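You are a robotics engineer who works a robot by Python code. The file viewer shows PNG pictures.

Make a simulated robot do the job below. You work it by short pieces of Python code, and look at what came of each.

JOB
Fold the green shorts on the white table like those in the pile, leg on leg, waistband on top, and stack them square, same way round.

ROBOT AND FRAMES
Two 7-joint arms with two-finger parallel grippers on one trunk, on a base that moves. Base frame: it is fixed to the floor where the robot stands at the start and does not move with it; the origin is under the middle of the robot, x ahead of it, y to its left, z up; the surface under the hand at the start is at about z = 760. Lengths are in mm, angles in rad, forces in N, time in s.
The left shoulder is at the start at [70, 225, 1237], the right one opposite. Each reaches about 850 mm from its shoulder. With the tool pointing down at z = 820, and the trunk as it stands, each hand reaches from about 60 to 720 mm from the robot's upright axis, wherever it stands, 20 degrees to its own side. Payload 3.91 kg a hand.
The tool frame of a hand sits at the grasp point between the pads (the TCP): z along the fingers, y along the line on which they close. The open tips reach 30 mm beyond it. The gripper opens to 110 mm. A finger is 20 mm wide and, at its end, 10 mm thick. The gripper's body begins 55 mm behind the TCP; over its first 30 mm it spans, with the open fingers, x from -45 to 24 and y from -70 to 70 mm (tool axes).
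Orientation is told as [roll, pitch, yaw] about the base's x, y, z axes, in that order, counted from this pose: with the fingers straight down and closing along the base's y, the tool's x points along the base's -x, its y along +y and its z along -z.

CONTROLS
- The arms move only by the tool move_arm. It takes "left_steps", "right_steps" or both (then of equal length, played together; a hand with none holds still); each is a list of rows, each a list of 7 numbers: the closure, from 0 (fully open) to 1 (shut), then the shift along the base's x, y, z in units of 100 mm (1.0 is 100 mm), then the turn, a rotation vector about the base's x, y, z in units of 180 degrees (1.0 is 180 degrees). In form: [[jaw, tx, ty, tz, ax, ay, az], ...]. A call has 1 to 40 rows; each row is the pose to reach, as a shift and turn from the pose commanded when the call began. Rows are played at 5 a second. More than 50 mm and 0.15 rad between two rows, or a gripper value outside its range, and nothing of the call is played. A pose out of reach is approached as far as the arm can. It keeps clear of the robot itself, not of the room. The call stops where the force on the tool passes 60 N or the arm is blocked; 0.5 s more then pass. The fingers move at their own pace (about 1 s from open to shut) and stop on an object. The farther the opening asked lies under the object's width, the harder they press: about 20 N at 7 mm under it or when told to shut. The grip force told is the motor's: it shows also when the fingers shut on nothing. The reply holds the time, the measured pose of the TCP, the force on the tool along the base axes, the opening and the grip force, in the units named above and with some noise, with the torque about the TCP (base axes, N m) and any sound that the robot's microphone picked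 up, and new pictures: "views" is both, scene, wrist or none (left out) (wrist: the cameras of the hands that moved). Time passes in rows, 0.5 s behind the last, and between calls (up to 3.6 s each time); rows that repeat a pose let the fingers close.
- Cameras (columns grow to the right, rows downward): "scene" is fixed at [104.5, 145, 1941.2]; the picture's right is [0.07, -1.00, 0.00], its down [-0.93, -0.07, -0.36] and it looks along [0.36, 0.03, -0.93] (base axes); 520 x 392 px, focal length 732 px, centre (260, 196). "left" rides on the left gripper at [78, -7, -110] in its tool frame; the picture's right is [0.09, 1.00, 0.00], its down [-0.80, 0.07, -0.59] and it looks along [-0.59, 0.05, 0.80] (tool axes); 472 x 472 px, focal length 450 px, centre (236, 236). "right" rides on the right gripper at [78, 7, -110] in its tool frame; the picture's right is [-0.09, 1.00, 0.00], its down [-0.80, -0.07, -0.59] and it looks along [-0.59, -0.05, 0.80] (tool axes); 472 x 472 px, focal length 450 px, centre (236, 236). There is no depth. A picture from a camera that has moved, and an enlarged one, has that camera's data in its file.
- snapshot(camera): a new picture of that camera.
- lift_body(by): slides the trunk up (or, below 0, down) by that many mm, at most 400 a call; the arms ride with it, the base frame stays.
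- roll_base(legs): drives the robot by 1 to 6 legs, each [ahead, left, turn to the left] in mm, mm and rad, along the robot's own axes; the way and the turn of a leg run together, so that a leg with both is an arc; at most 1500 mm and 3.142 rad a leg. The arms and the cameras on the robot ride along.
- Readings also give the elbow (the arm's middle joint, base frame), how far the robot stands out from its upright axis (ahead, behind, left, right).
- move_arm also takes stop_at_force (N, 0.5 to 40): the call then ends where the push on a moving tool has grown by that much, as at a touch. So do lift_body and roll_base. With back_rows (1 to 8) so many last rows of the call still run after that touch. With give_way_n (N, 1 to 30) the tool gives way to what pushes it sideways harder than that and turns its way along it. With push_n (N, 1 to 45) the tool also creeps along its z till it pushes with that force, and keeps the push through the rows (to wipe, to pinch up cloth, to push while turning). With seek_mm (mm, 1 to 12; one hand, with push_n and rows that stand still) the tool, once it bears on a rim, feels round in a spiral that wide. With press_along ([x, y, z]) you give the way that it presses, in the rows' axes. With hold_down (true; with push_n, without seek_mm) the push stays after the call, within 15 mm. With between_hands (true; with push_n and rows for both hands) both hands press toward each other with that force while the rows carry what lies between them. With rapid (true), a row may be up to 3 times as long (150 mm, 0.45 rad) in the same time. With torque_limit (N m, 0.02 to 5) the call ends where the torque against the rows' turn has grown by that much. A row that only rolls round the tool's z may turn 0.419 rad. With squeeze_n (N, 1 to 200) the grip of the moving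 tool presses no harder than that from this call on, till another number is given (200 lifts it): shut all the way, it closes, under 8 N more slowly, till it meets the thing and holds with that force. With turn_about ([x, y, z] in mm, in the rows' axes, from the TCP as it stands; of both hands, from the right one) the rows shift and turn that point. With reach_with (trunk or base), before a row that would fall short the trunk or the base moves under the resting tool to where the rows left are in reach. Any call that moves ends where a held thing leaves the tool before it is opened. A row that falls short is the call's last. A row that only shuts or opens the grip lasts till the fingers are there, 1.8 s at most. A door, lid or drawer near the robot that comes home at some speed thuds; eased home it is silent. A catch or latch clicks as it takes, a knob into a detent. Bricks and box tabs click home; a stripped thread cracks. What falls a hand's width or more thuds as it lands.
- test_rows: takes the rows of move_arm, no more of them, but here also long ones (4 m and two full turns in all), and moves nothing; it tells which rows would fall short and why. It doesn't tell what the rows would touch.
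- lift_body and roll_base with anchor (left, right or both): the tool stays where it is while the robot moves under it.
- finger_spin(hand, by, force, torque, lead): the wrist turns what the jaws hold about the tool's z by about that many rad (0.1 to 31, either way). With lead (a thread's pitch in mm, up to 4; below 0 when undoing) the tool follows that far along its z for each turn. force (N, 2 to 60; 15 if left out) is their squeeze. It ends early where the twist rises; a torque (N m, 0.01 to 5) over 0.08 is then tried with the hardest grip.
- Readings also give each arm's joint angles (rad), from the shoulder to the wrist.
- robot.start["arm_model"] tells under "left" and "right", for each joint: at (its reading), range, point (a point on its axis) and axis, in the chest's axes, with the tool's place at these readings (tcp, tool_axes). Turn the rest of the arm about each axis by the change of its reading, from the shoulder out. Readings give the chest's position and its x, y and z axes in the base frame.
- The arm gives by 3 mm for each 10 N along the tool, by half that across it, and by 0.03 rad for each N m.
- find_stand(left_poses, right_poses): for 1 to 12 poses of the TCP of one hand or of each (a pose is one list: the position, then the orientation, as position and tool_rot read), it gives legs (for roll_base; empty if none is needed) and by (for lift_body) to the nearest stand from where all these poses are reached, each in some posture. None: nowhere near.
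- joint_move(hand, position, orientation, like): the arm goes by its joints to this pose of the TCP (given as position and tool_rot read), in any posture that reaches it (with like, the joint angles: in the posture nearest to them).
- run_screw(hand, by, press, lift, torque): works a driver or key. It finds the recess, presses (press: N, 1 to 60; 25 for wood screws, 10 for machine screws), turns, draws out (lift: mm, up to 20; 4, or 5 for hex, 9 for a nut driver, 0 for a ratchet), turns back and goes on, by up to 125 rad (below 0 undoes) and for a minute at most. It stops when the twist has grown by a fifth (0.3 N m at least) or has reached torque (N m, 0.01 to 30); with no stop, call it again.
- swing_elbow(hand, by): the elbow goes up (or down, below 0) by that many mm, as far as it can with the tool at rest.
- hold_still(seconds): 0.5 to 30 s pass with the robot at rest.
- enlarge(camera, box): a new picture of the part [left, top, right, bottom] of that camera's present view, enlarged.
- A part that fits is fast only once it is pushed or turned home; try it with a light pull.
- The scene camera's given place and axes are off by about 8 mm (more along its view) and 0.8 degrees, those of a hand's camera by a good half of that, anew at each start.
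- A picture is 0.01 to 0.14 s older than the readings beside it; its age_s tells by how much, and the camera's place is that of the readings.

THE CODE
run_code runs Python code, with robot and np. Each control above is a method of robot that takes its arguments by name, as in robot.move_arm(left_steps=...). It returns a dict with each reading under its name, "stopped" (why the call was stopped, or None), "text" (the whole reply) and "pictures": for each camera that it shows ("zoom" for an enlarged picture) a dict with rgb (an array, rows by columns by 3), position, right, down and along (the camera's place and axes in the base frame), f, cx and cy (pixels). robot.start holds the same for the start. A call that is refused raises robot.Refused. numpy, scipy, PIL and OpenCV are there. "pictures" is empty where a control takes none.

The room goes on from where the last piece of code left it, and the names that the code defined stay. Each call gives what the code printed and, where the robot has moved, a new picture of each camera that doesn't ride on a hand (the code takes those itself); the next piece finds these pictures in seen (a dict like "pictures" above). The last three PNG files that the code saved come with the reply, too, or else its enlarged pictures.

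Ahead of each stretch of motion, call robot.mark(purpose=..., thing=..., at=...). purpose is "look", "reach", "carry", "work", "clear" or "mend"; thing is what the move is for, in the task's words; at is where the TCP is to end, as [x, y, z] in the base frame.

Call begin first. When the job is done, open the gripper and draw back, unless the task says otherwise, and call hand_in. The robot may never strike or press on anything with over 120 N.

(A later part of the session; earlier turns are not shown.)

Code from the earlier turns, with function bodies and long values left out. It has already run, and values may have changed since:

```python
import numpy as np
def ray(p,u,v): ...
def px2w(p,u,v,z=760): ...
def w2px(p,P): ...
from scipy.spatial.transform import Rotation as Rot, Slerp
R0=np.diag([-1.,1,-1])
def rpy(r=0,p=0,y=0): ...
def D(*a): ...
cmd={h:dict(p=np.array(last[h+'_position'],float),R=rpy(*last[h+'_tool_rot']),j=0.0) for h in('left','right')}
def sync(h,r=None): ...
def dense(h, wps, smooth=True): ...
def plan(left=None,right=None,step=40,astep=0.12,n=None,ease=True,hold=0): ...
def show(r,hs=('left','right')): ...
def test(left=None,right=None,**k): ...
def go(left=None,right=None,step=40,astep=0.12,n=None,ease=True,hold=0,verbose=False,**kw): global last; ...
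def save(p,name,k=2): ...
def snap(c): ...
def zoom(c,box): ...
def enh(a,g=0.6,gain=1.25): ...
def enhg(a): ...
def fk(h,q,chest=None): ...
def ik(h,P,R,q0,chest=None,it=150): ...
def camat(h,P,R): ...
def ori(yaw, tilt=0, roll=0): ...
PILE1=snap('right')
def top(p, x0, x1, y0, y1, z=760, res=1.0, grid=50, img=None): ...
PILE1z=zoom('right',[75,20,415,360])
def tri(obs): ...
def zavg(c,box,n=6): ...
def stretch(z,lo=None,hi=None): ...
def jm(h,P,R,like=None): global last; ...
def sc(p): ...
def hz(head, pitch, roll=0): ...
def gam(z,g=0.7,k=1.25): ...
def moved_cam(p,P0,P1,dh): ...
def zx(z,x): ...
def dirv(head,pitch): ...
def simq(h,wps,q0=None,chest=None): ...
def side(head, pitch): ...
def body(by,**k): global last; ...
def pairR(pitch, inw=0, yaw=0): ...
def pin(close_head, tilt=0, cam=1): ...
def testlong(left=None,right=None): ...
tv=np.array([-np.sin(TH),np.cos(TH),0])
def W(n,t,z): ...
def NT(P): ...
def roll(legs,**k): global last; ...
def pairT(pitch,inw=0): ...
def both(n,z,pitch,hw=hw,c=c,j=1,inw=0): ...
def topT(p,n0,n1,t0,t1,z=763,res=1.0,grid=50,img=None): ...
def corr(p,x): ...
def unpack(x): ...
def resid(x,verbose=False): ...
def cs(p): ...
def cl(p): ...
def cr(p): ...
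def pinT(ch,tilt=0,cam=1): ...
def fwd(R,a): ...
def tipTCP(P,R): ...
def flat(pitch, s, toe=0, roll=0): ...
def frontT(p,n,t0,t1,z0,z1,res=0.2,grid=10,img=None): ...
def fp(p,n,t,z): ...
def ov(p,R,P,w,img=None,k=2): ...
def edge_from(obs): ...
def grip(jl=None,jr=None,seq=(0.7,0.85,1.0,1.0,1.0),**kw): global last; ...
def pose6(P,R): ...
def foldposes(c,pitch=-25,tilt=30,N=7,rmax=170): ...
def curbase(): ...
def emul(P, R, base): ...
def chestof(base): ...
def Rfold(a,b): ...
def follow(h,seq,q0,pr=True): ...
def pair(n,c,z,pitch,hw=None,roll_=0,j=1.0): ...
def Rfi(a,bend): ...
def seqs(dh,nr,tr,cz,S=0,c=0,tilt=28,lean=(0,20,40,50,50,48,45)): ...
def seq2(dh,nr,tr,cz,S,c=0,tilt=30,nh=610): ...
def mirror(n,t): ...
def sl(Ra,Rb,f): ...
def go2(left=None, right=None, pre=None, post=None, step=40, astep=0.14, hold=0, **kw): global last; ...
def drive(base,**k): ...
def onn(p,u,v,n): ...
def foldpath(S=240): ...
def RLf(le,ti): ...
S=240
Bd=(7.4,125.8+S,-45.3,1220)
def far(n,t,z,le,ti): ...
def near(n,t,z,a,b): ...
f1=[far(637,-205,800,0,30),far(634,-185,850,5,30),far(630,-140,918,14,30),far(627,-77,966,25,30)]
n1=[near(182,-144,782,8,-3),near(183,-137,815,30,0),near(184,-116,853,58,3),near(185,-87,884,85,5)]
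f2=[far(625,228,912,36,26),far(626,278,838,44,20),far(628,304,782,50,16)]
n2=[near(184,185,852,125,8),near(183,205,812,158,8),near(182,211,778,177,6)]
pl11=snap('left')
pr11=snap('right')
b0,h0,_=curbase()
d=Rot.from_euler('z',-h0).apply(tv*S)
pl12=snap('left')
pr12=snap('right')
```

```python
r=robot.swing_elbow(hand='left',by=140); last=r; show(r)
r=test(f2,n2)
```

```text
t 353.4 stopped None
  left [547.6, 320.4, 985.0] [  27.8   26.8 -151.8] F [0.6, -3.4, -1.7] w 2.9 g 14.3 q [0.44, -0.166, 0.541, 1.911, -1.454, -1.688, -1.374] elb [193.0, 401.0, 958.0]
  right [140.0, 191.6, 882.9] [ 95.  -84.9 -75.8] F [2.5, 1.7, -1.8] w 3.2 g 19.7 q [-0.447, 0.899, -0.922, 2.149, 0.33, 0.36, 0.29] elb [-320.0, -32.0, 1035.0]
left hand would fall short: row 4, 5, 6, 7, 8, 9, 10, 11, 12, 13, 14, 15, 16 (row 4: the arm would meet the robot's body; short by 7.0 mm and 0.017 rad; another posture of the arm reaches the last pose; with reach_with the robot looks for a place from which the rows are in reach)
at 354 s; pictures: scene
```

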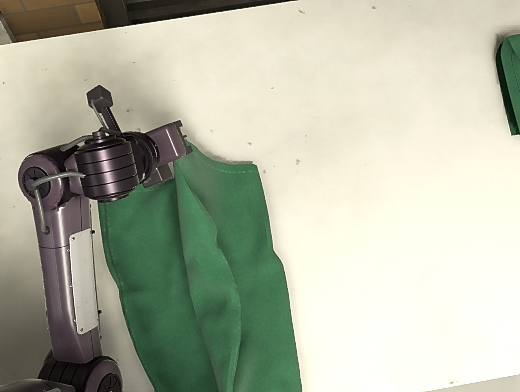

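```python
def tst(left=None,right=None,**k):
    o=plan(left,right,**k); r=robot.test_rows(**{h+'_steps':v[0] for h,v in o.items()}); return r['text']
simq('left',f2)
for le in (0,15,30,45,60):
    for ti in (0,20,35,50):
        f=[far(625,228,912,25+(le-25)*0.45,30+(ti-30)*0.45),far(626,278,838,25+(le-25)*0.8,30+(ti-30)*0.8),far(628,304,782,le,ti)]
        print(le,ti,tst(f,n2)[:170])
```

```text
left [534. 386. 934.] [ 0.47 -0.38  1.07  1.98 -1.29 -1.48 -2.01] 16.5 0.03 [160. 353. 971.]
    left [525. 439. 858.] [ 0.95 -0.38  1.88  1.79 -1.32 -1.65 -2.65] 4.3 0.01 [ 237.  308. 1048.]
    left [522. 467. 801.] [ 0.97 -0.19  2.11  1.55 -1.28 -1.74 -2.87] 0.1 0.0 [ 275.  350. 1042.]
0 0 every row is in reach
0 20 every row is in reach
0 35 every row is in reach
0 50 every row is in reach
15 0 every row is in reach
15 20 every row is in reach
15 35 every row is in reach
15 50 every row is in reach
30 0 left hand would fall short: row 7, 8, 9, 10, 11, 12, 13, 14, 15, 16 (row 7: the arm would meet the robot's body; short by 14.0 mm and 0.035 rad; another posture of the ar
30 20 left hand would fall short: row 7, 8, 9, 10, 11, 12, 13, 14, 15, 16 (row 7: the arm would meet the robot's body; short by 14.0 mm and 0.017 rad; another posture of the ar
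30 35 every row is in reach
30 50 every row is in reach
45 0 left hand would fall short: row 5, 6, 7, 8, 9, 10, 11, 12, 13, 14, 15, 16 (row 5: the arm would meet the robot's body; short by 13.0 mm and 0.035 rad; another posture of 
45 20 left hand would fall short: row 5, 6, 7, 8, 9, 10, 11, 12, 13, 14, 15, 16 (row 5: the arm would meet the robot's body; short by 14.0 mm and 0.035 rad; another posture of 
45 35 every row is in reach
45 50 every row is in reach
60 0 left hand would fall short: row 4, 5, 6, 7, 8, 9, 10, 11, 12, 13, 14, 15, 16 (row 4: the arm would meet the robot's body; short by 14.0 mm and 0.052 rad; another posture 
60 20 left hand would fall short: row 4, 5, 6, 7, 8, 9, 10, 11, 12, 13, 14, 15, 16 (row 4: the arm would meet the robot's body; short by 14.0 mm and 0.052 rad; another posture 
60 35 every row is in reach
60 50 every row is in reach
at 354 s; pictures: scene
```

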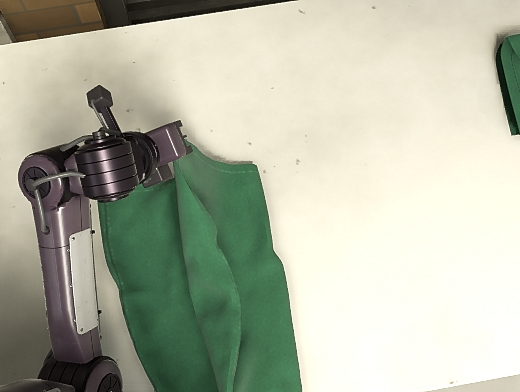

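```python
f2=[far(625,226,912,30,33),far(626,276,840,35,35),far(628,302,790,38,35)]
n2=[near(184,185,852,125,8),near(183,204,814,158,8),near(182,210,784,177,6)]
print(tst(f2,n2,step=28))
R=f2[-1][1]; M=R.as_matrix()@R0
print('lowest body corner',min((f2[-1][0]+M@np.array([a,b,-55]))[2] for a in(-45,24) for b in(-70,70)))
```

```text
every row is in reach
lowest body corner 781.4319514112876
at 354 s; pictures: scene
```

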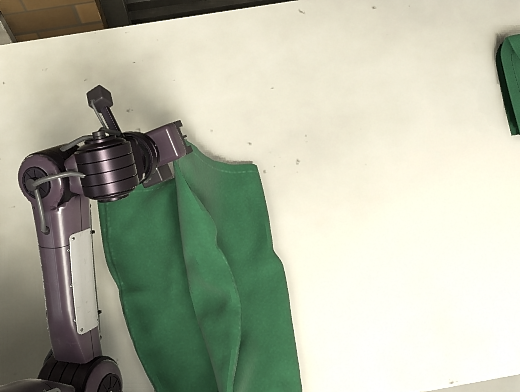

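```python
r=go2(f2,n2,step=28)
pl13=snap('left'); pr13=snap('right'); ps=snap('scene')
save(topT(cs(ps),200,760,-100,460,res=0.7),'s.png',1)
save(gam(pl13,0.85,1.1),'l.png',2); save(gam(pr13,0.8,1.1),'r.png',2)
```

```text
t 357.5 stopped None
  left [515.4, 457.0, 809.0] [  43.6   26.9 -142.5] F [0.2, -3.9, -0.9] w 2.9 g 14.4 q [-0.41, 0.251, 0.443, 1.911, -0.545, -0.595, -1.735] elb [50.0, 630.0, 948.0]
  right [125.0, 247.5, 783.4] [-84.   -2.9 104.2] F [0.9, 0.7, -0.4] w 3.2 g 20.0 q [-0.319, 0.684, -1.229, 1.827, 0.559, 0.36, -1.356] elb [-290.0, 9.0, 986.0]
at 358 s; pictures: scene, s.png, l.png, r.png
```

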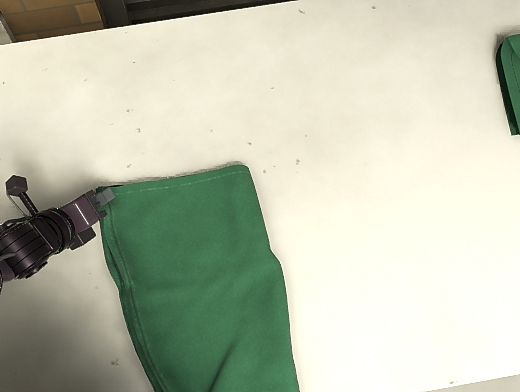

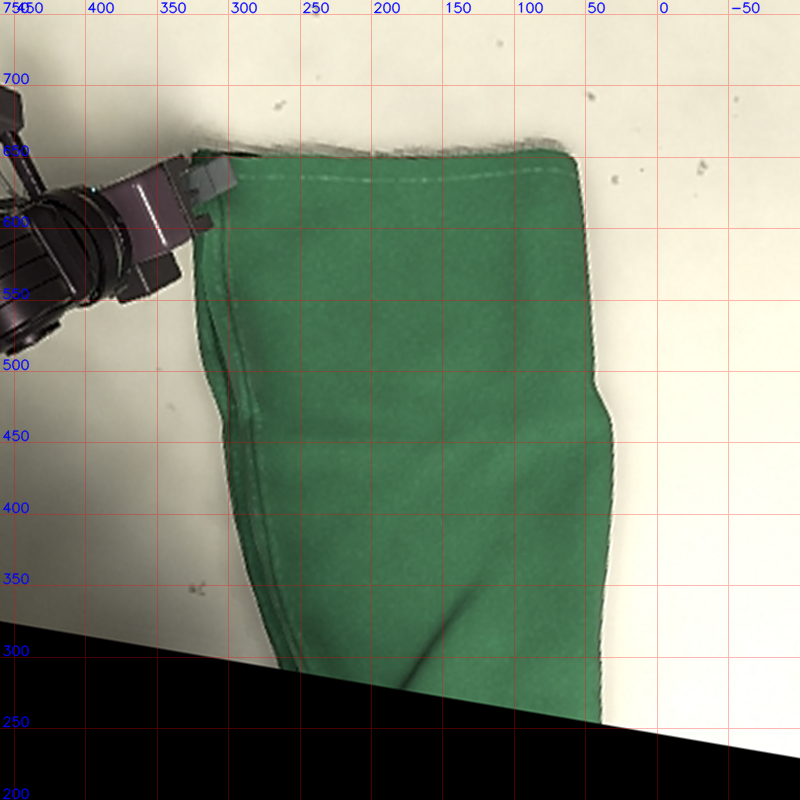

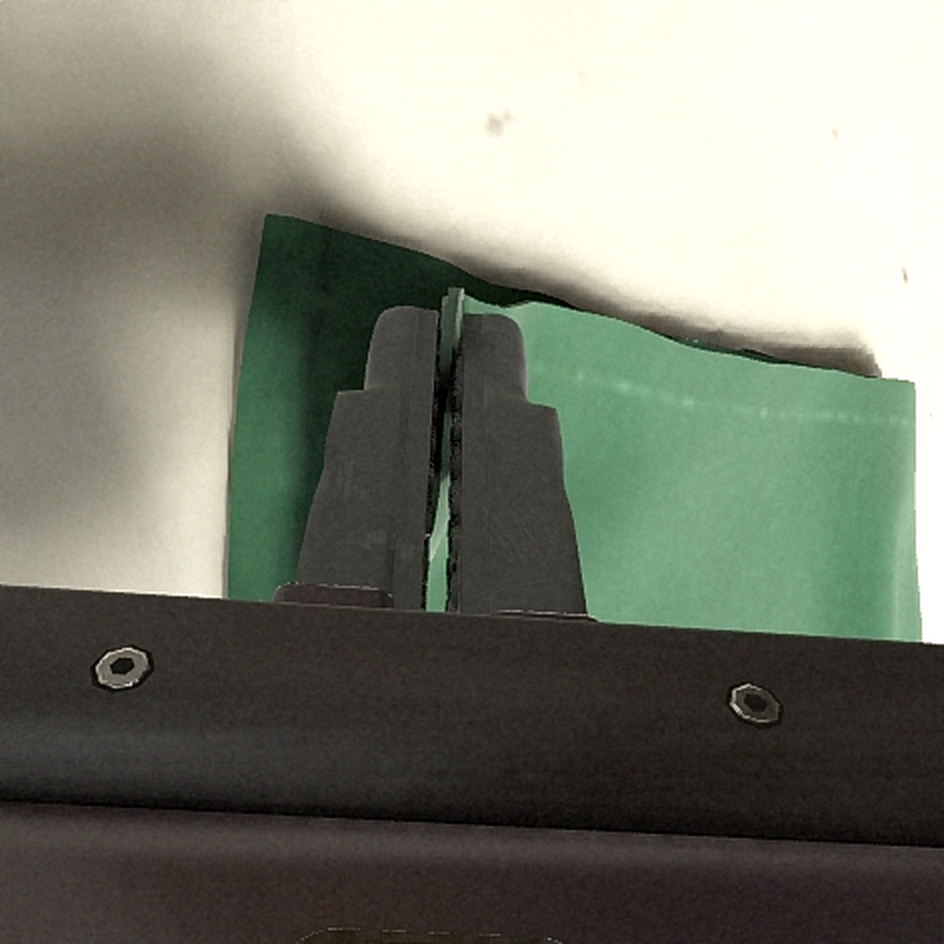

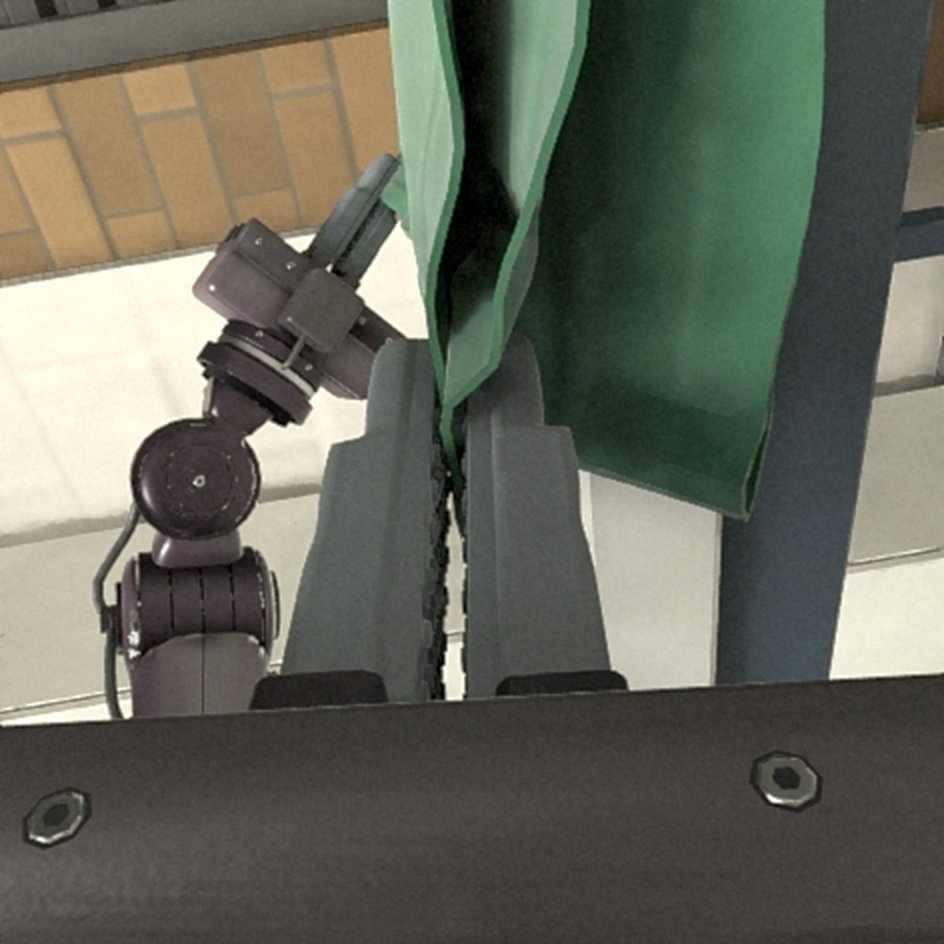

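```python
def onplane(p,u,v,P0,nrm):
    o,d=ray(p,u,v); return o+d*((P0-o)@nrm)/(d@nrm)
print('lower hem corner',NT(px2w(cl(pl13),267/2,215/2,765)).round(1),'side',NT(px2w(cl(pl13),230/2,590/2,765)).round(1))
print('top inner hem corner',NT(px2w(cl(pl13),914/2,381/2,772)).round(1))
print('tips',NT(cmd['left']['p']+30*(cmd['left']['R'].as_matrix()@R0)[:,2]).round(1))
for n in (185,190,195): print('lower waist corner',onn(cr(pr13),748/2,520/2,n))
for n in (181,185): print('held waist corner',onn(cr(pr13),465/2,535/2,n))
print('table edge',onn(cr(pr13),590/2,480/2,221),onn(cr(pr13),720/2,530/2,221), 'side at edge',onn(cr(pr13),590/2,473/2,221))
zs=zavg('scene',[70,150,320,392],4); save(topT(cs(zs),230,700,0,400,res=0.5,img=gam(zs,0.8,1.15)),'s.png',1)
zl=zavg('left',[180,110,300,230],3); save(gam(zl,0.85,1.1),'l.png',2)
```

```text
lower hem corner [654.4 329.1 765. ] side [586.6 331.6 765. ]
top inner hem corner [652.   70.5 772. ]
tips [628. 302. 790.]
lower waist corner [185.  228.8 739.7]
lower waist corner [190.  233.3 737.6]
lower waist corner [195.  237.9 735.6]
held waist corner [181.  218.3 783.8]
held waist corner [185.  221.7 783.8]
table edge [221.  243.8 757.8] [221.  263.1 730.8] side at edge [221.  242.1 757.7]
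at 358 s; pictures: s.png, l.png
```

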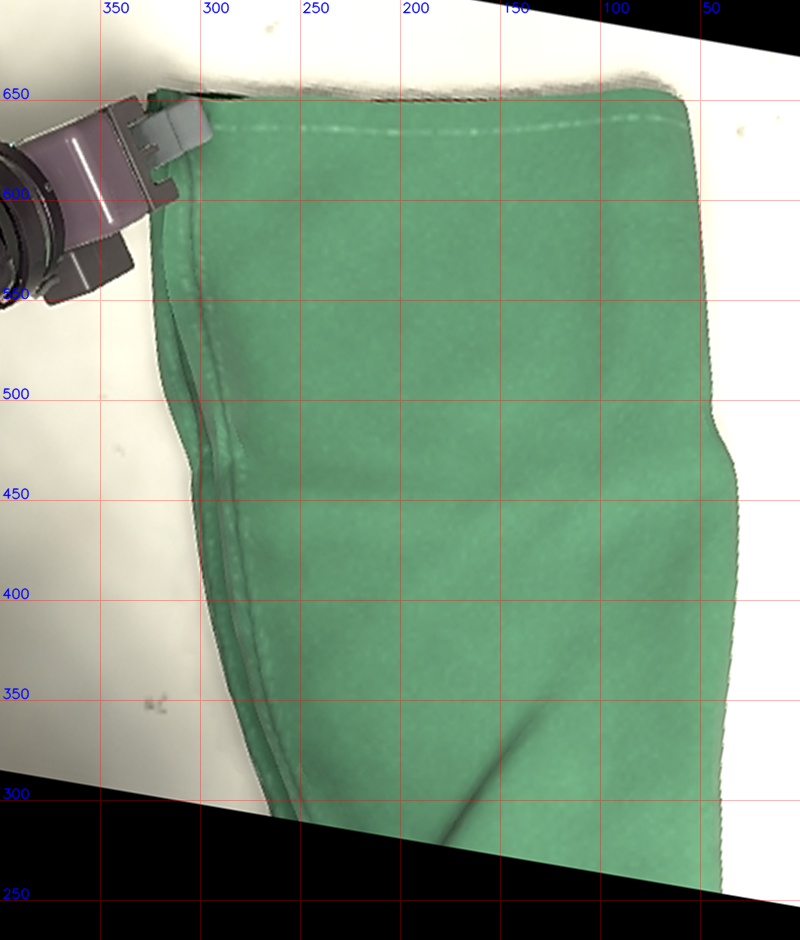

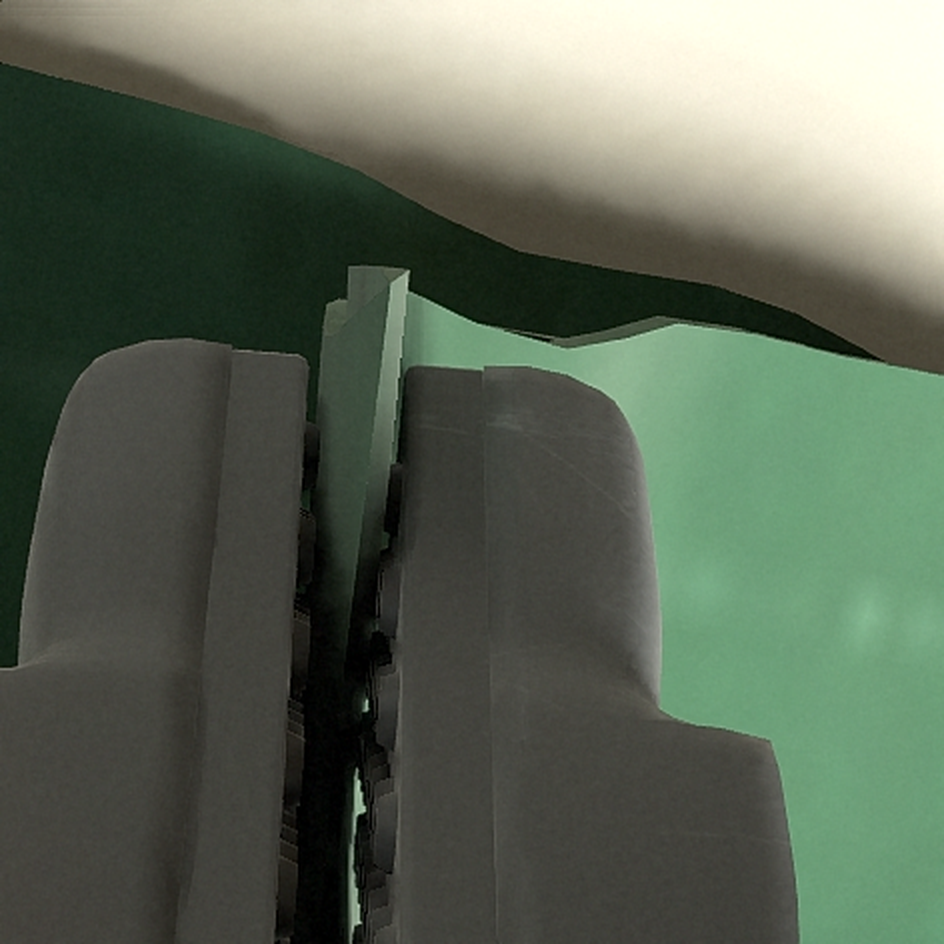

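```python
f3=[far(632,311,784,38,35)]; n3=[near(182,221,780,178,5)]
print(tst(f3,n3,step=8))
B3=(-150,137,0,1320)
eL=emul(W(115,240,900),flat(-20,1,0,40),B3); eR=emul(W(115,35,900),flat(-20,-1,0,40),B3); print(NT(eL[0]),NT(eR[0]))
zl_=(f3[0][1].as_matrix()@R0)[:,2]
Lw=[(f3[0][0]-45*zl_+[0,0,6],f3[0][1],0.8),(W(480,345,890),sl(f3[0][1],eL[1],0.4),0.65),(eL[0]+[0,0,70],eL[1],0.5)]
Rw=[(W(138,221,782),n3[0][1],0.8),(W(120,180,795),sl(n3[0][1],eR[1],0.4),0.65),(eR[0],eR[1],0.5)]
print(tst(f3+Lw,n3+Rw))
def pair2(n,tl,tr,z,pitch,j=1.0): return (W(n,tl,z),flat(pitch,1),j),(W(n,tr,z),flat(pitch,-1),j)
for B4 in [(100,-500,0,1320),(100,-500,0,1400),(150,-470,0,1350),(60,-530,0,1350)]:
    sf=[pair2(600,-552,-727,1300,-65),pair2(620,-552,-727,1255,-65),pair2(790,-552,-727,1100,-55),pair2(700,-552,-727,1040,-50),pair2(590,-552,-727,940,-38),pair2(543,-552,-727,826,-24)]
    pre=[emul(*w[:2],B3) for w in pair2(181,224,49,760,0)]; mid=[emul(*w[:2],B3) for w in pair2(300,224,49,1050,-45)]
    print(B4); testlong([pre[0],mid[0]]+[emul(*w[0][:2],B4) for w in sf],[pre[1],mid[1]]+[emul(*w[1][:2],B4) for w in sf])
```

```text
every row is in reach
[261.31 243.95 799.7 ] [115.81  99.53 799.7 ]
left hand would fall short: row 9, 10, 11, 12, 13 (row 9: the arm would meet the robot's body; short by 33.0 mm and 0.035 rad; another posture of the arm reaches the last pose; with reach_with the robot looks for a place from which the rows are in reach)
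(100, -500, 0, 1320)
left hand would fall short: row 2, 3, 4, 5, 6 (row 2: the arm would meet the robot's body; short by 13.0 mm and 0.035 rad; the last pose is in reach with the trunk moved by -50.0 mm; with reach_with the robot looks for a place from which the rows are in reach)
right hand would fall short: row 2, 3, 4, 5, 6 (row 2: the arm would meet the other arm; short by 29.0 mm and 0.07 rad; another posture of the arm reaches the last pose; with reach_with the robot looks for a place from which the rows are in reach)
(100, -500, 0, 1400)
left hand would fall short: row 2, 3, 4, 5 (row 2: the arm would meet the robot's body; short by 13.0 mm and 0.035 rad; the last pose is in reach with the trunk moved by -100.0 mm; with reach_with the robot looks for a place from which the rows are in reach)
right hand would fall short: row 2, 3, 4, 5 (row 2: the arm would meet the other arm; short by 29.0 mm and 0.07 rad; another posture of the arm reaches the last pose; with reach_with the robot looks for a place from which the rows are in reach)
(150, -470, 0, 1350)
left hand would fall short: row 2, 3, 4, 5, 6, 8 (row 2: the arm would meet the robot's body; short by 13.0 mm and 0.035 rad; the last pose is in reach with the trunk moved by -100.0 mm; with reach_with the robot looks for a place from which the rows are in reach)
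right hand would fall short: row 2, 3, 4, 5, 6 (row 2: the arm would meet the other arm; short by 29.0 mm and 0.07 rad; another posture of the arm reaches the last pose; with reach_with the robot looks for a place from which the rows are in reach)
(60, -530, 0, 1350)
left hand would fall short: row 2, 3, 4, 5 (row 2: the arm would meet the robot's body; short by 13.0 mm and 0.035 rad; the last pose is in reach with the trunk moved by -100.0 mm; with reach_with the robot looks for a place from which the rows are in reach)
right hand would fall short: row 2, 3, 4, 5 (row 2: the arm would meet the other arm; short by 29.0 mm and 0.07 rad; another posture of the arm reaches the last pose; with reach_with the robot looks for a place from which the rows are in reach)
at 358 s; pictures: scene
```

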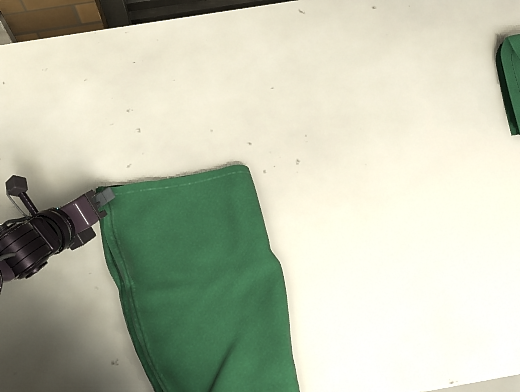

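```python
for mid,end in [(W(560,360,900),W(400,330,920)),(W(520,420,900),W(330,400,900)),(W(560,300,920),W(380,250,900)),(W(500,450,880),W(300,330,880))]:
  for toe in (0,15):
    Re=emul(W(0,0,0),flat(-25,1,toe,40),B3)[1]
    Lw=[(f3[0][0]-45*zl_+[0,0,6],f3[0][1],0.8),(mid,sl(f3[0][1],Re,0.5),0.65),(end,Re,0.5)]
    print(NT(mid),NT(end),toe,tst(f3+Lw,n3+Rw)[:200])
```

```text
[560. 360. 900.] [400. 330. 920.] 0 left hand would fall short: row 10, 11, 12 (row 10: the arm would meet the robot's body; short by 9.0 mm and 0.0 rad; the last pose is in reach with the trunk moved by 50.0 mm; with reach_with the rob
[560. 360. 900.] [400. 330. 920.] 15 left hand would fall short: row 12 (row 12: the arm would meet the robot's body; short by 6.0 mm and 0.0 rad; another posture of the arm reaches the last pose; with reach_with the robot looks for a pl
[520. 420. 900.] [330. 400. 900.] 0 left hand would fall short: row 9, 10, 11, 12 (row 9: the arm would meet the robot's body; short by 11.0 mm and 0.0 rad; another posture of the arm reaches the last pose; with reach_with the robot loo
[520. 420. 900.] [330. 400. 900.] 15 left hand would fall short: row 10, 11, 12 (row 10: the arm would meet the robot's body; short by 31.0 mm and 0.035 rad; another posture of the arm reaches the last pose; with reach_with the robot loo
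[560. 300. 920.] [380. 250. 900.] 0 every row is in reach
[560. 300. 920.] [380. 250. 900.] 15 every row is in reach
[500. 450. 880.] [300. 330. 880.] 0 left hand would fall short: row 9, 10, 11, 12, 13 (row 9: the arm would meet the robot's body; short by 32.0 mm and 0.017 rad; another posture of the arm reaches the last pose; with reach_with the rob
[500. 450. 880.] [300. 330. 880.] 15 left hand would fall short: row 10, 11, 12, 13 (row 10: the arm would meet the robot's body; short by 19.0 mm and 0.017 rad; another posture of the arm reaches the last pose; with reach_with the robot
at 358 s; pictures: scene
```

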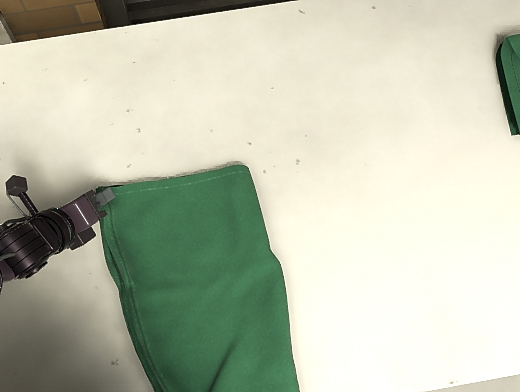

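```python
r=go2(f3,n3,step=8)
Re=emul(W(0,0,0),flat(-25,1,12,40),B3)[1]
Lw=[(f3[0][0]-45*zl_+[0,0,6],f3[0][1],0.84),(W(560,300,920),sl(f3[0][1],Re,0.5),0.65),(W(380,250,900),Re,0.5)]
eR=emul(W(115,25,900),flat(-20,-1,12,40),B3)
Rw=[(W(138,221,782),n3[0][1],0.84),(W(120,180,795),sl(n3[0][1],eR[1],0.4),0.65),(eR[0],eR[1],0.5)]
t=tst(Lw,Rw,step=32,astep=0.14); print(t)
if t.startswith('every'):
    robot.mark(purpose="clear",thing="green shorts: let go of the folded leg",at=Lw[-1][0].tolist())
    r=go2(Lw,Rw,pre={'left':0.86,'right':0.85},step=32)
    zs=zavg('scene',[70,150,320,392],3); save(topT(cs(zs),230,700,0,400,res=0.5,img=gam(zs,0.8,1.15)),'s.png',1)
    pl14=snap('left'); pr14=snap('right')
    save(np.hstack([gam(pl14),gam(pr14)]),'l.png',1.5)
```

```text
t 358.8 stopped None
  left [517.0, 466.5, 803.1] [  43.6   26.9 -142.6] F [0.2, -3.4, 0.9] w 2.9 g 14.9 q [-0.415, 0.26, 0.459, 1.888, -0.557, -0.565, -1.733] elb [51.0, 633.0, 950.0]
  right [122.8, 258.3, 780.1] [-84.9  -2.1 104.1] F [0.4, 0.4, 0.6] w 3.2 g 19.6 q [-0.326, 0.651, -1.243, 1.794, 0.572, 0.387, -1.382] elb [-289.0, 17.0, 981.0]
every row is in reach
t 363.1 stopped None
  left [307.3, 334.8, 899.8] [  58.5   35.6 -152.5] F [2.1, -1.7, -0.9] w 54.0 g 0.0 q [-1.016, -0.168, 0.131, 2.466, -0.407, -0.311, -2.3] elb [-139.0, 592.0, 1047.0]
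  right [81.4, 115.3, 800.2] [-64.4  36.9  87.1] F [-0.5, 0.4, -0.6] w 55.2 g 0.1 q [-0.515, 0.764, -1.14, 2.059, 1.044, 0.01, -2.026] elb [-331.0, 10.0, 1016.0]
at 363 s; pictures: scene, s.png, l.png
```

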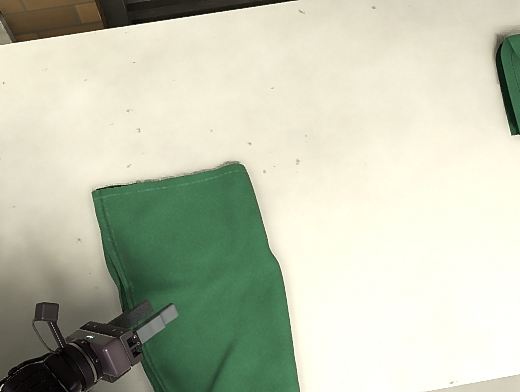

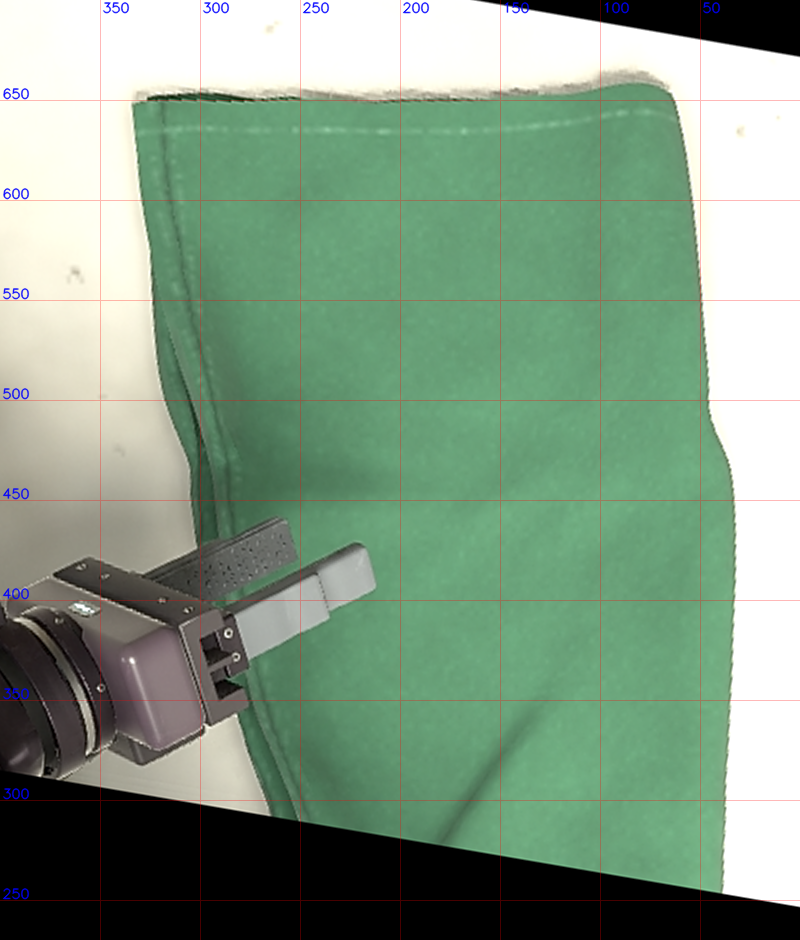

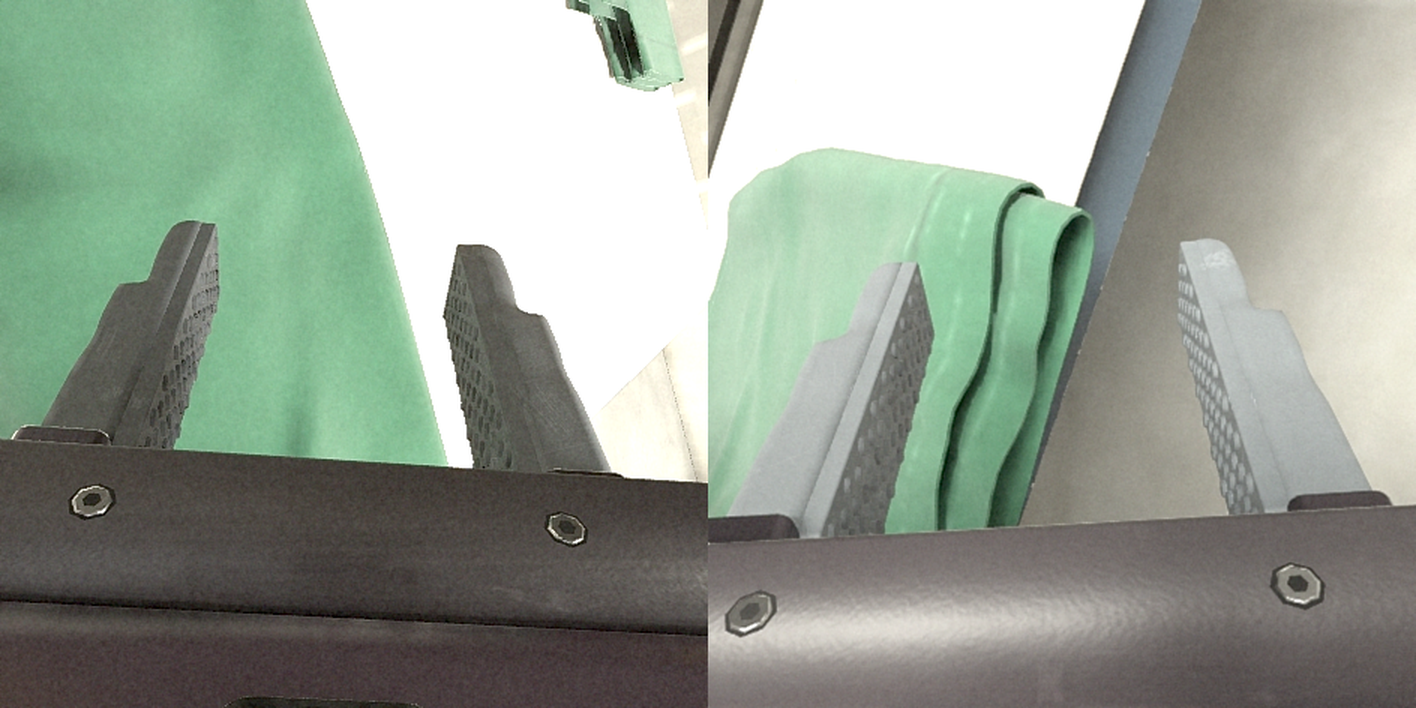

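```python
zr=zavg('right',[90,90,290,360],4); save(gam(zr,0.9,1.0),'r.png',2)
for nm,uv in [('outer rim at fold',(1040-708,190)),('inner rim at fold',(1088-708,215)),('outer top',(1000-708,240)),('inner top',(1058-708,240)),('outer far',(940-708,520)),('inner far',(992-708,520)),('lowest',(1022-708,520))]:
    print(nm,[NT(px2w(cr(pr14),uv[0]/1.5,uv[1]/1.5,z)).round(0) for z in (755,765,775)])
save(gam(PILE1z,0.8,1.1),'p.png',2); save(topT(cl(PILE1) if True else PILE1,500,860,-800,-380,z=795,res=0.5),'q.png',1)
```

```text
outer rim at fold [array([208.,  46., 755.]), array([191.,  49., 765.]), array([175.,  52., 775.])]
inner rim at fold [array([176.,  52., 755.]), array([162.,  55., 765.]), array([148.,  57., 775.])]
outer top [array([224.,  65., 755.]), array([206.,  67., 765.]), array([188.,  68., 775.])]
inner top [array([188.,  61., 755.]), array([173.,  63., 765.]), array([158.,  65., 775.])]
outer far [array([201., 164., 755.]), array([185., 157., 765.]), array([169., 151., 775.])]
inner far [array([172., 151., 755.]), array([158., 145., 765.]), array([145., 139., 775.])]
lowest [array([158., 144., 755.]), array([146., 139., 765.]), array([133., 134., 775.])]
at 363 s; pictures: r.png, p.png, q.png
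```

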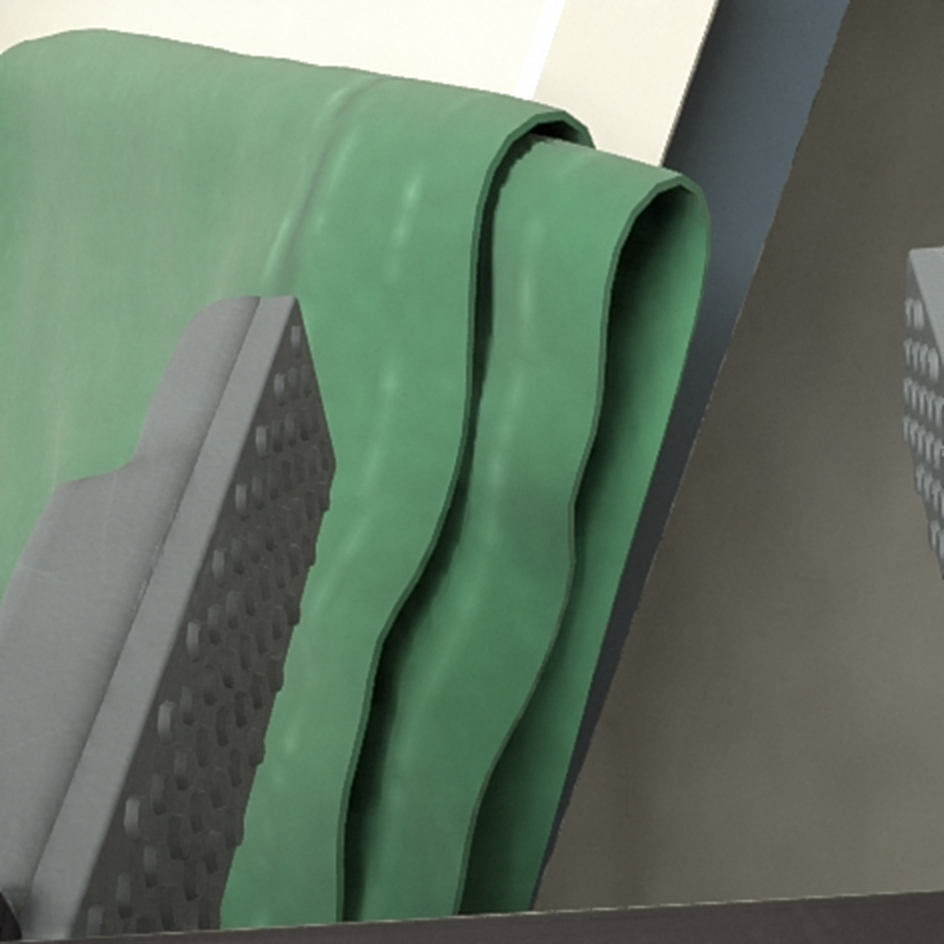

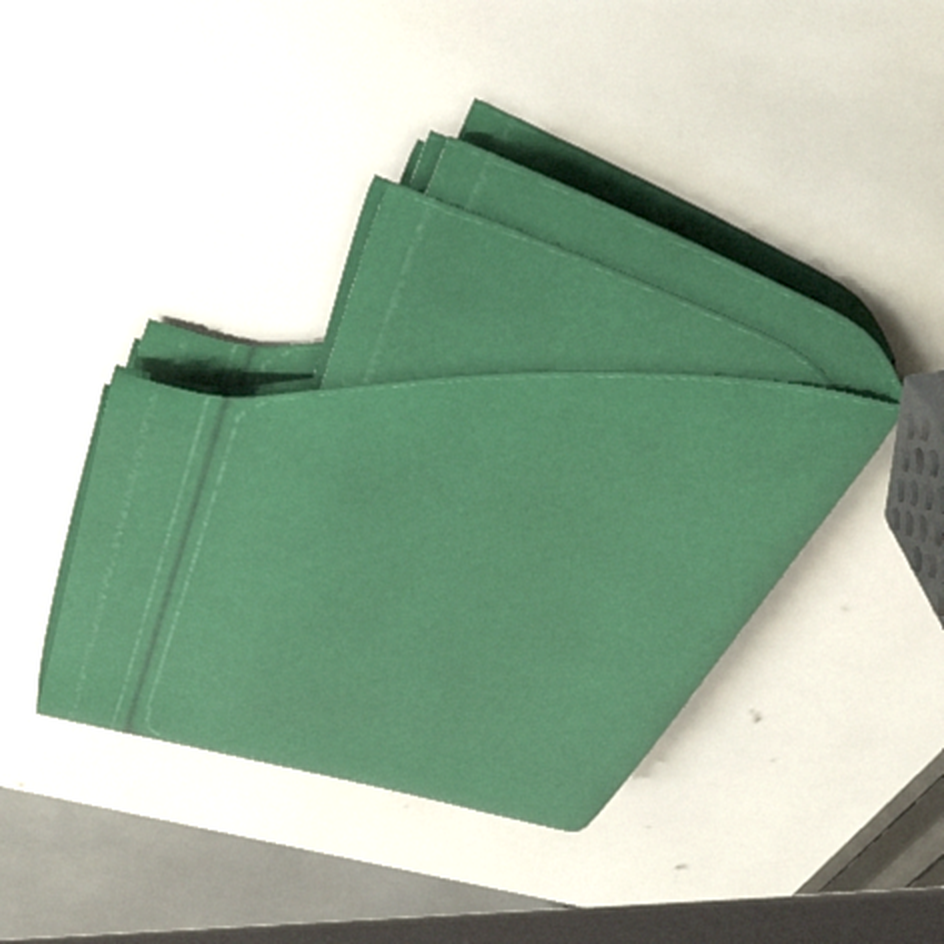

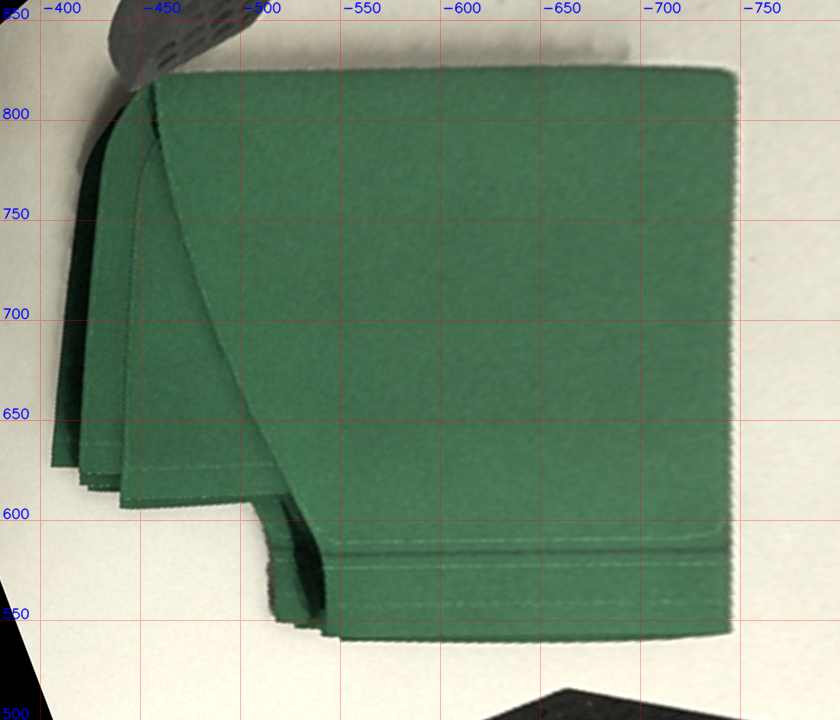

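```python
def Rtoe(pitch,s,toe,rl=0):
    # flat grip with the fingers toed in within the cloth's plane, then the whole pitched about t
    return Rot.from_rotvec(-tv*D(pitch))*flat(0,s,toe,rl)
print(NT((Rtoe(-40,1,15).as_matrix()@R0)[:,2]).round(2))
def pair3(n,tl,tr,z,pitch,toe=(15,15),j=1.0): return (W(n,tl,z),Rtoe(pitch,1,toe[0]),j),(W(n,tr,z),Rtoe(pitch,-1,toe[1]),j)
for toe in [(12,12),(20,20),(25,10)]:
  for B4 in [(100,-500,0,1320),(100,-500,0,1400),(40,-545,0,1360)]:
    sf=[pair3(600,-550,-729,1300,-60,toe),pair3(620,-550,-729,1255,-60,toe),pair3(790,-550,-729,1100,-50,toe),pair3(700,-550,-729,1040,-48,toe),pair3(590,-550,-729,940,-38,toe),pair3(543,-550,-729,826,-24,toe)]
    pre=[emul(*w[:2],B3) for w in pair3(181,226,47,760,0,toe)]; mid=[emul(*w[:2],B3) for w in pair3(340,226,47,1000,-40,toe)]
    print(toe,B4); testlong([pre[0],mid[0]]+[emul(*w[0][:2],B4) for w in sf],[pre[1],mid[1]]+[emul(*w[1][:2],B4) for w in sf])
```

```text
[ 0.74 -0.26 -0.62]
(12, 12) (100, -500, 0, 1320)
left hand would fall short: row 3, 4 (row 3: joint 6 at its end (1 is at the shoulder); short by 70.0 mm and 0.07 rad; another posture of the arm reaches the last pose; with reach_with the robot looks for a place from which the rows are in reach)
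(12, 12) (100, -500, 0, 1400)
every row is in reach
(12, 12) (40, -545, 0, 1360)
every row is in reach
(20, 20) (100, -500, 0, 1320)
every row is in reach
(20, 20) (100, -500, 0, 1400)
every row is in reach
(20, 20) (40, -545, 0, 1360)
every row is in reach
(25, 10) (100, -500, 0, 1320)
right hand would fall short: row 3, 4, 5, 6 (row 3: joint 6 at its end (1 is at the shoulder); short by 109.0 mm and 0.122 rad; another posture of the arm reaches the last pose; with reach_with the robot looks for a place from which the rows are in reach)
(25, 10) (100, -500, 0, 1400)
right hand would fall short: row 3, 4, 5, 6, 7, 8 (row 3: joint 6 at its end (1 is at the shoulder); short by 49.0 mm and 0.052 rad; another posture of the arm reaches the last pose; with reach_with the robot looks for a place from which the rows are in reach)
(25, 10) (40, -545, 0, 1360)
right hand would fall short: row 3, 4, 6 (row 3: joint 6 at its end (1 is at the shoulder); short by 51.0 mm and 0.052 rad; another posture of the arm reaches the last pose; with reach_with the robot looks for a place from which the rows are in reach)
at 363 s; pictures: scene
```

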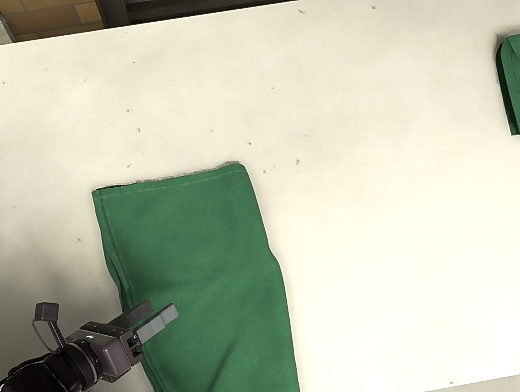

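```python
robot.mark(purpose="reach",thing="waistband of the half-folded green shorts, both ends",at=W(181,226,760).tolist())
r=body(1320-last['chest position'][2])
r=drive(B3)
print(NT(cmd['left']['p']),NT(cmd['right']['p']))
pl15=snap('left'); pr15=snap('right')
save(gam(pl15),'l.png',2); save(gam(pr15),'r.png',2)
```

```text
t 364.9 stopped None
  left [307.2, 335.0, 1000.3] [  58.5   35.6 -152.4] F [2.7, -4.3, -3.1] w 54.0 g 0.1 q [-1.016, -0.164, 0.131, 2.464, -0.403, -0.309, -2.3] elb [-139.0, 593.0, 1148.0]
  right [81.9, 115.3, 899.5] [-64.4  36.9  87.1] F [0.0, 0.6, -1.0] w 55.2 g 0.1 q [-0.504, 0.764, -1.15, 2.053, 1.051, 0.009, -2.021] elb [-329.0, 9.0, 1116.1]
chest [-84.1, 350.4, 1320.3] [-816.0, 124.0]
leg [ -55.8 -270.6] 0.789
t 367.2 stopped None
  left [106.9, 362.5, 1001.0] [  58.4   35.7 -106.5] F [4.3, -1.1, -2.9] w 54.0 g 0.0 q [-1.016, -0.161, 0.134, 2.466, -0.407, -0.307, -2.293] elb [-389.0, 223.0, 1148.0]
  right [108.0, 48.0, 899.6] [-64.5  36.8 133. ] F [-0.5, 0.8, -0.5] w 55.2 g 0.0 q [-0.504, 0.764, -1.15, 2.054, 1.051, 0.007, -2.025] elb [-101.0, -319.0, 1116.0]
robot [-178.4, 98.1, 0.261] [-149.13  138.61    0.  ] chest [-175.8, 90.6, 1320.3] [380.0, 260.0, 290.0, 500.0]
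[ 191.99  325.54 1001.  ] [116.44  20.24 899.6 ]
at 367 s; pictures: scene, l.png, r.png
```

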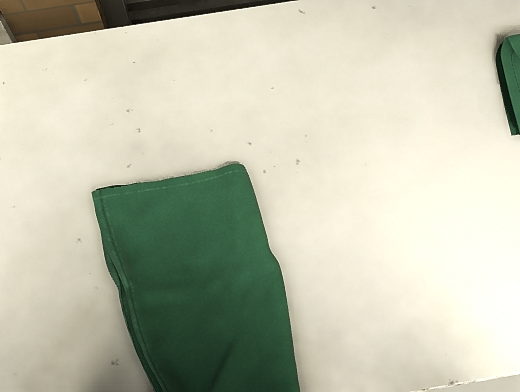

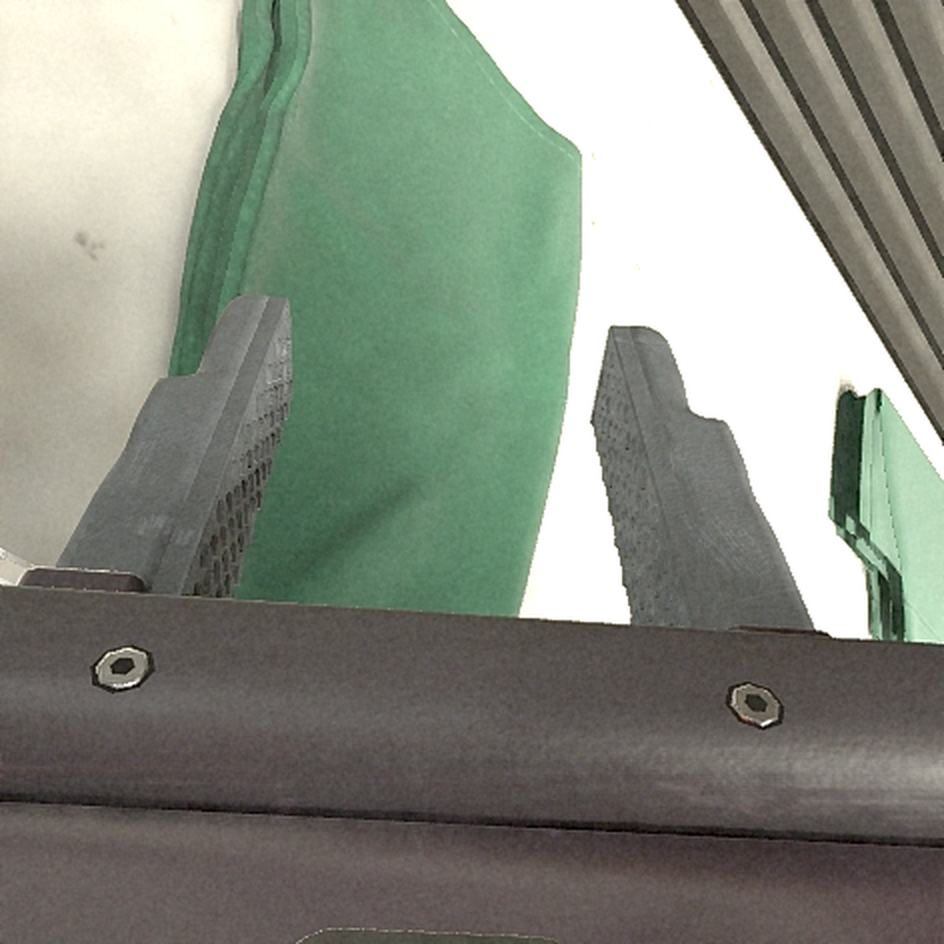

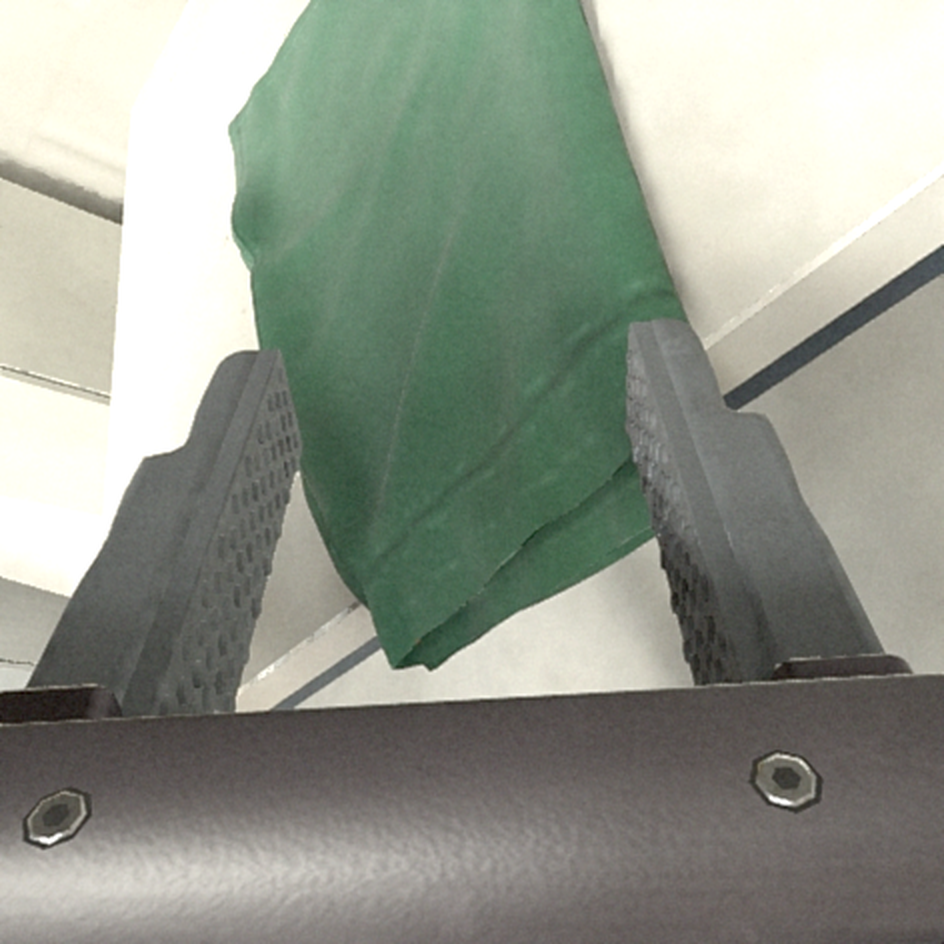

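```python
RLp=Rtoe(-18,1,18,30); RRp=Rtoe(-18,-1,18,30)
L=[(W(140,285,900),sl(cmd['left']['R'],RLp,0.5),0.45),(W(112,256,795),RLp,0.42)]
Rr=[(W(114,19,850),sl(cmd['right']['R'],RRp,0.5),0.45),(W(112,18,795),RRp,0.42)]
gl,gr=pair3(181,230,45,757,0,(18,18),0.42)
print(tst(L,Rr)); print(tst(L+[gl],Rr+[gr]))
simq('left',L+[gl]); simq('right',Rr+[gr]);
```

```text
every row is in reach
every row is in reach
    left [ 66. 311. 900.] [-1.03  0.27 -0.2   2.13  0.06  0.11 -2.13] 0.0 0.0 [-419.  337. 1155.]
    left [ 46. 276. 795.] [-0.75  0.4  -0.52  1.67  0.34  0.42 -1.85] 0.0 0.0 [-369.  381. 1105.]
    left [120. 267. 757.] [-0.41  0.16 -0.52  1.14  0.33  0.85 -1.39] 0.0 0.0 [-279.  335. 1042.]
    right [106.  46. 850.] [-0.45  0.72 -1.15  1.85  0.99  0.09 -1.77] 0.0 0.0 [ -98. -313. 1101.]
    right [104.  45. 795.] [-0.41  0.63 -1.12  1.6   0.93  0.23 -1.53] 0.0 0.0 [-102. -291. 1083.]
    right [165.  88. 757.] [-0.28  0.23 -0.88  1.04  0.85  0.73 -1.01] 0.0 0.0 [-107. -179. 1032.]
at 367 s; pictures: scene
```

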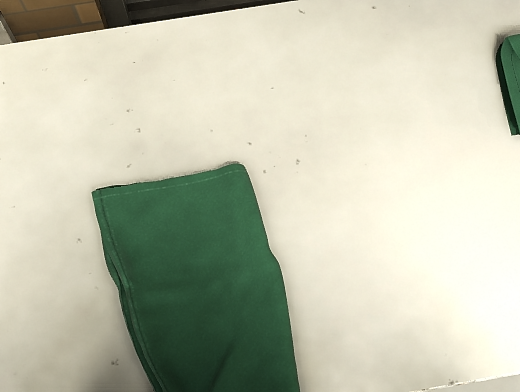

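```python
r=go2(L,Rr,step=36)
pl16=snap('left'); pr16=snap('right')
save(gam(pl16),'l.png',2); save(gam(pr16,0.8,1.1),'r.png',2)
```

```text
t 370.0 stopped None
  left [46.1, 277.8, 794.8] [  71.3   23.1 -102.3] F [3.2, -1.6, -2.5] w 62.9 g 0.0 q [-0.873, -0.12, 0.07, 1.662, -0.492, 0.396, -2.374] elb [-366.0, 241.0, 1113.0]
  right [103.6, 47.6, 795.0] [-71.4  23.4 130.3] F [-0.7, 0.9, -0.3] w 63.3 g 0.1 q [-0.438, 0.62, -1.098, 1.6, 0.916, 0.253, -1.539] elb [-106.0, -285.0, 1085.0]
at 370 s; pictures: scene, l.png, r.png
```

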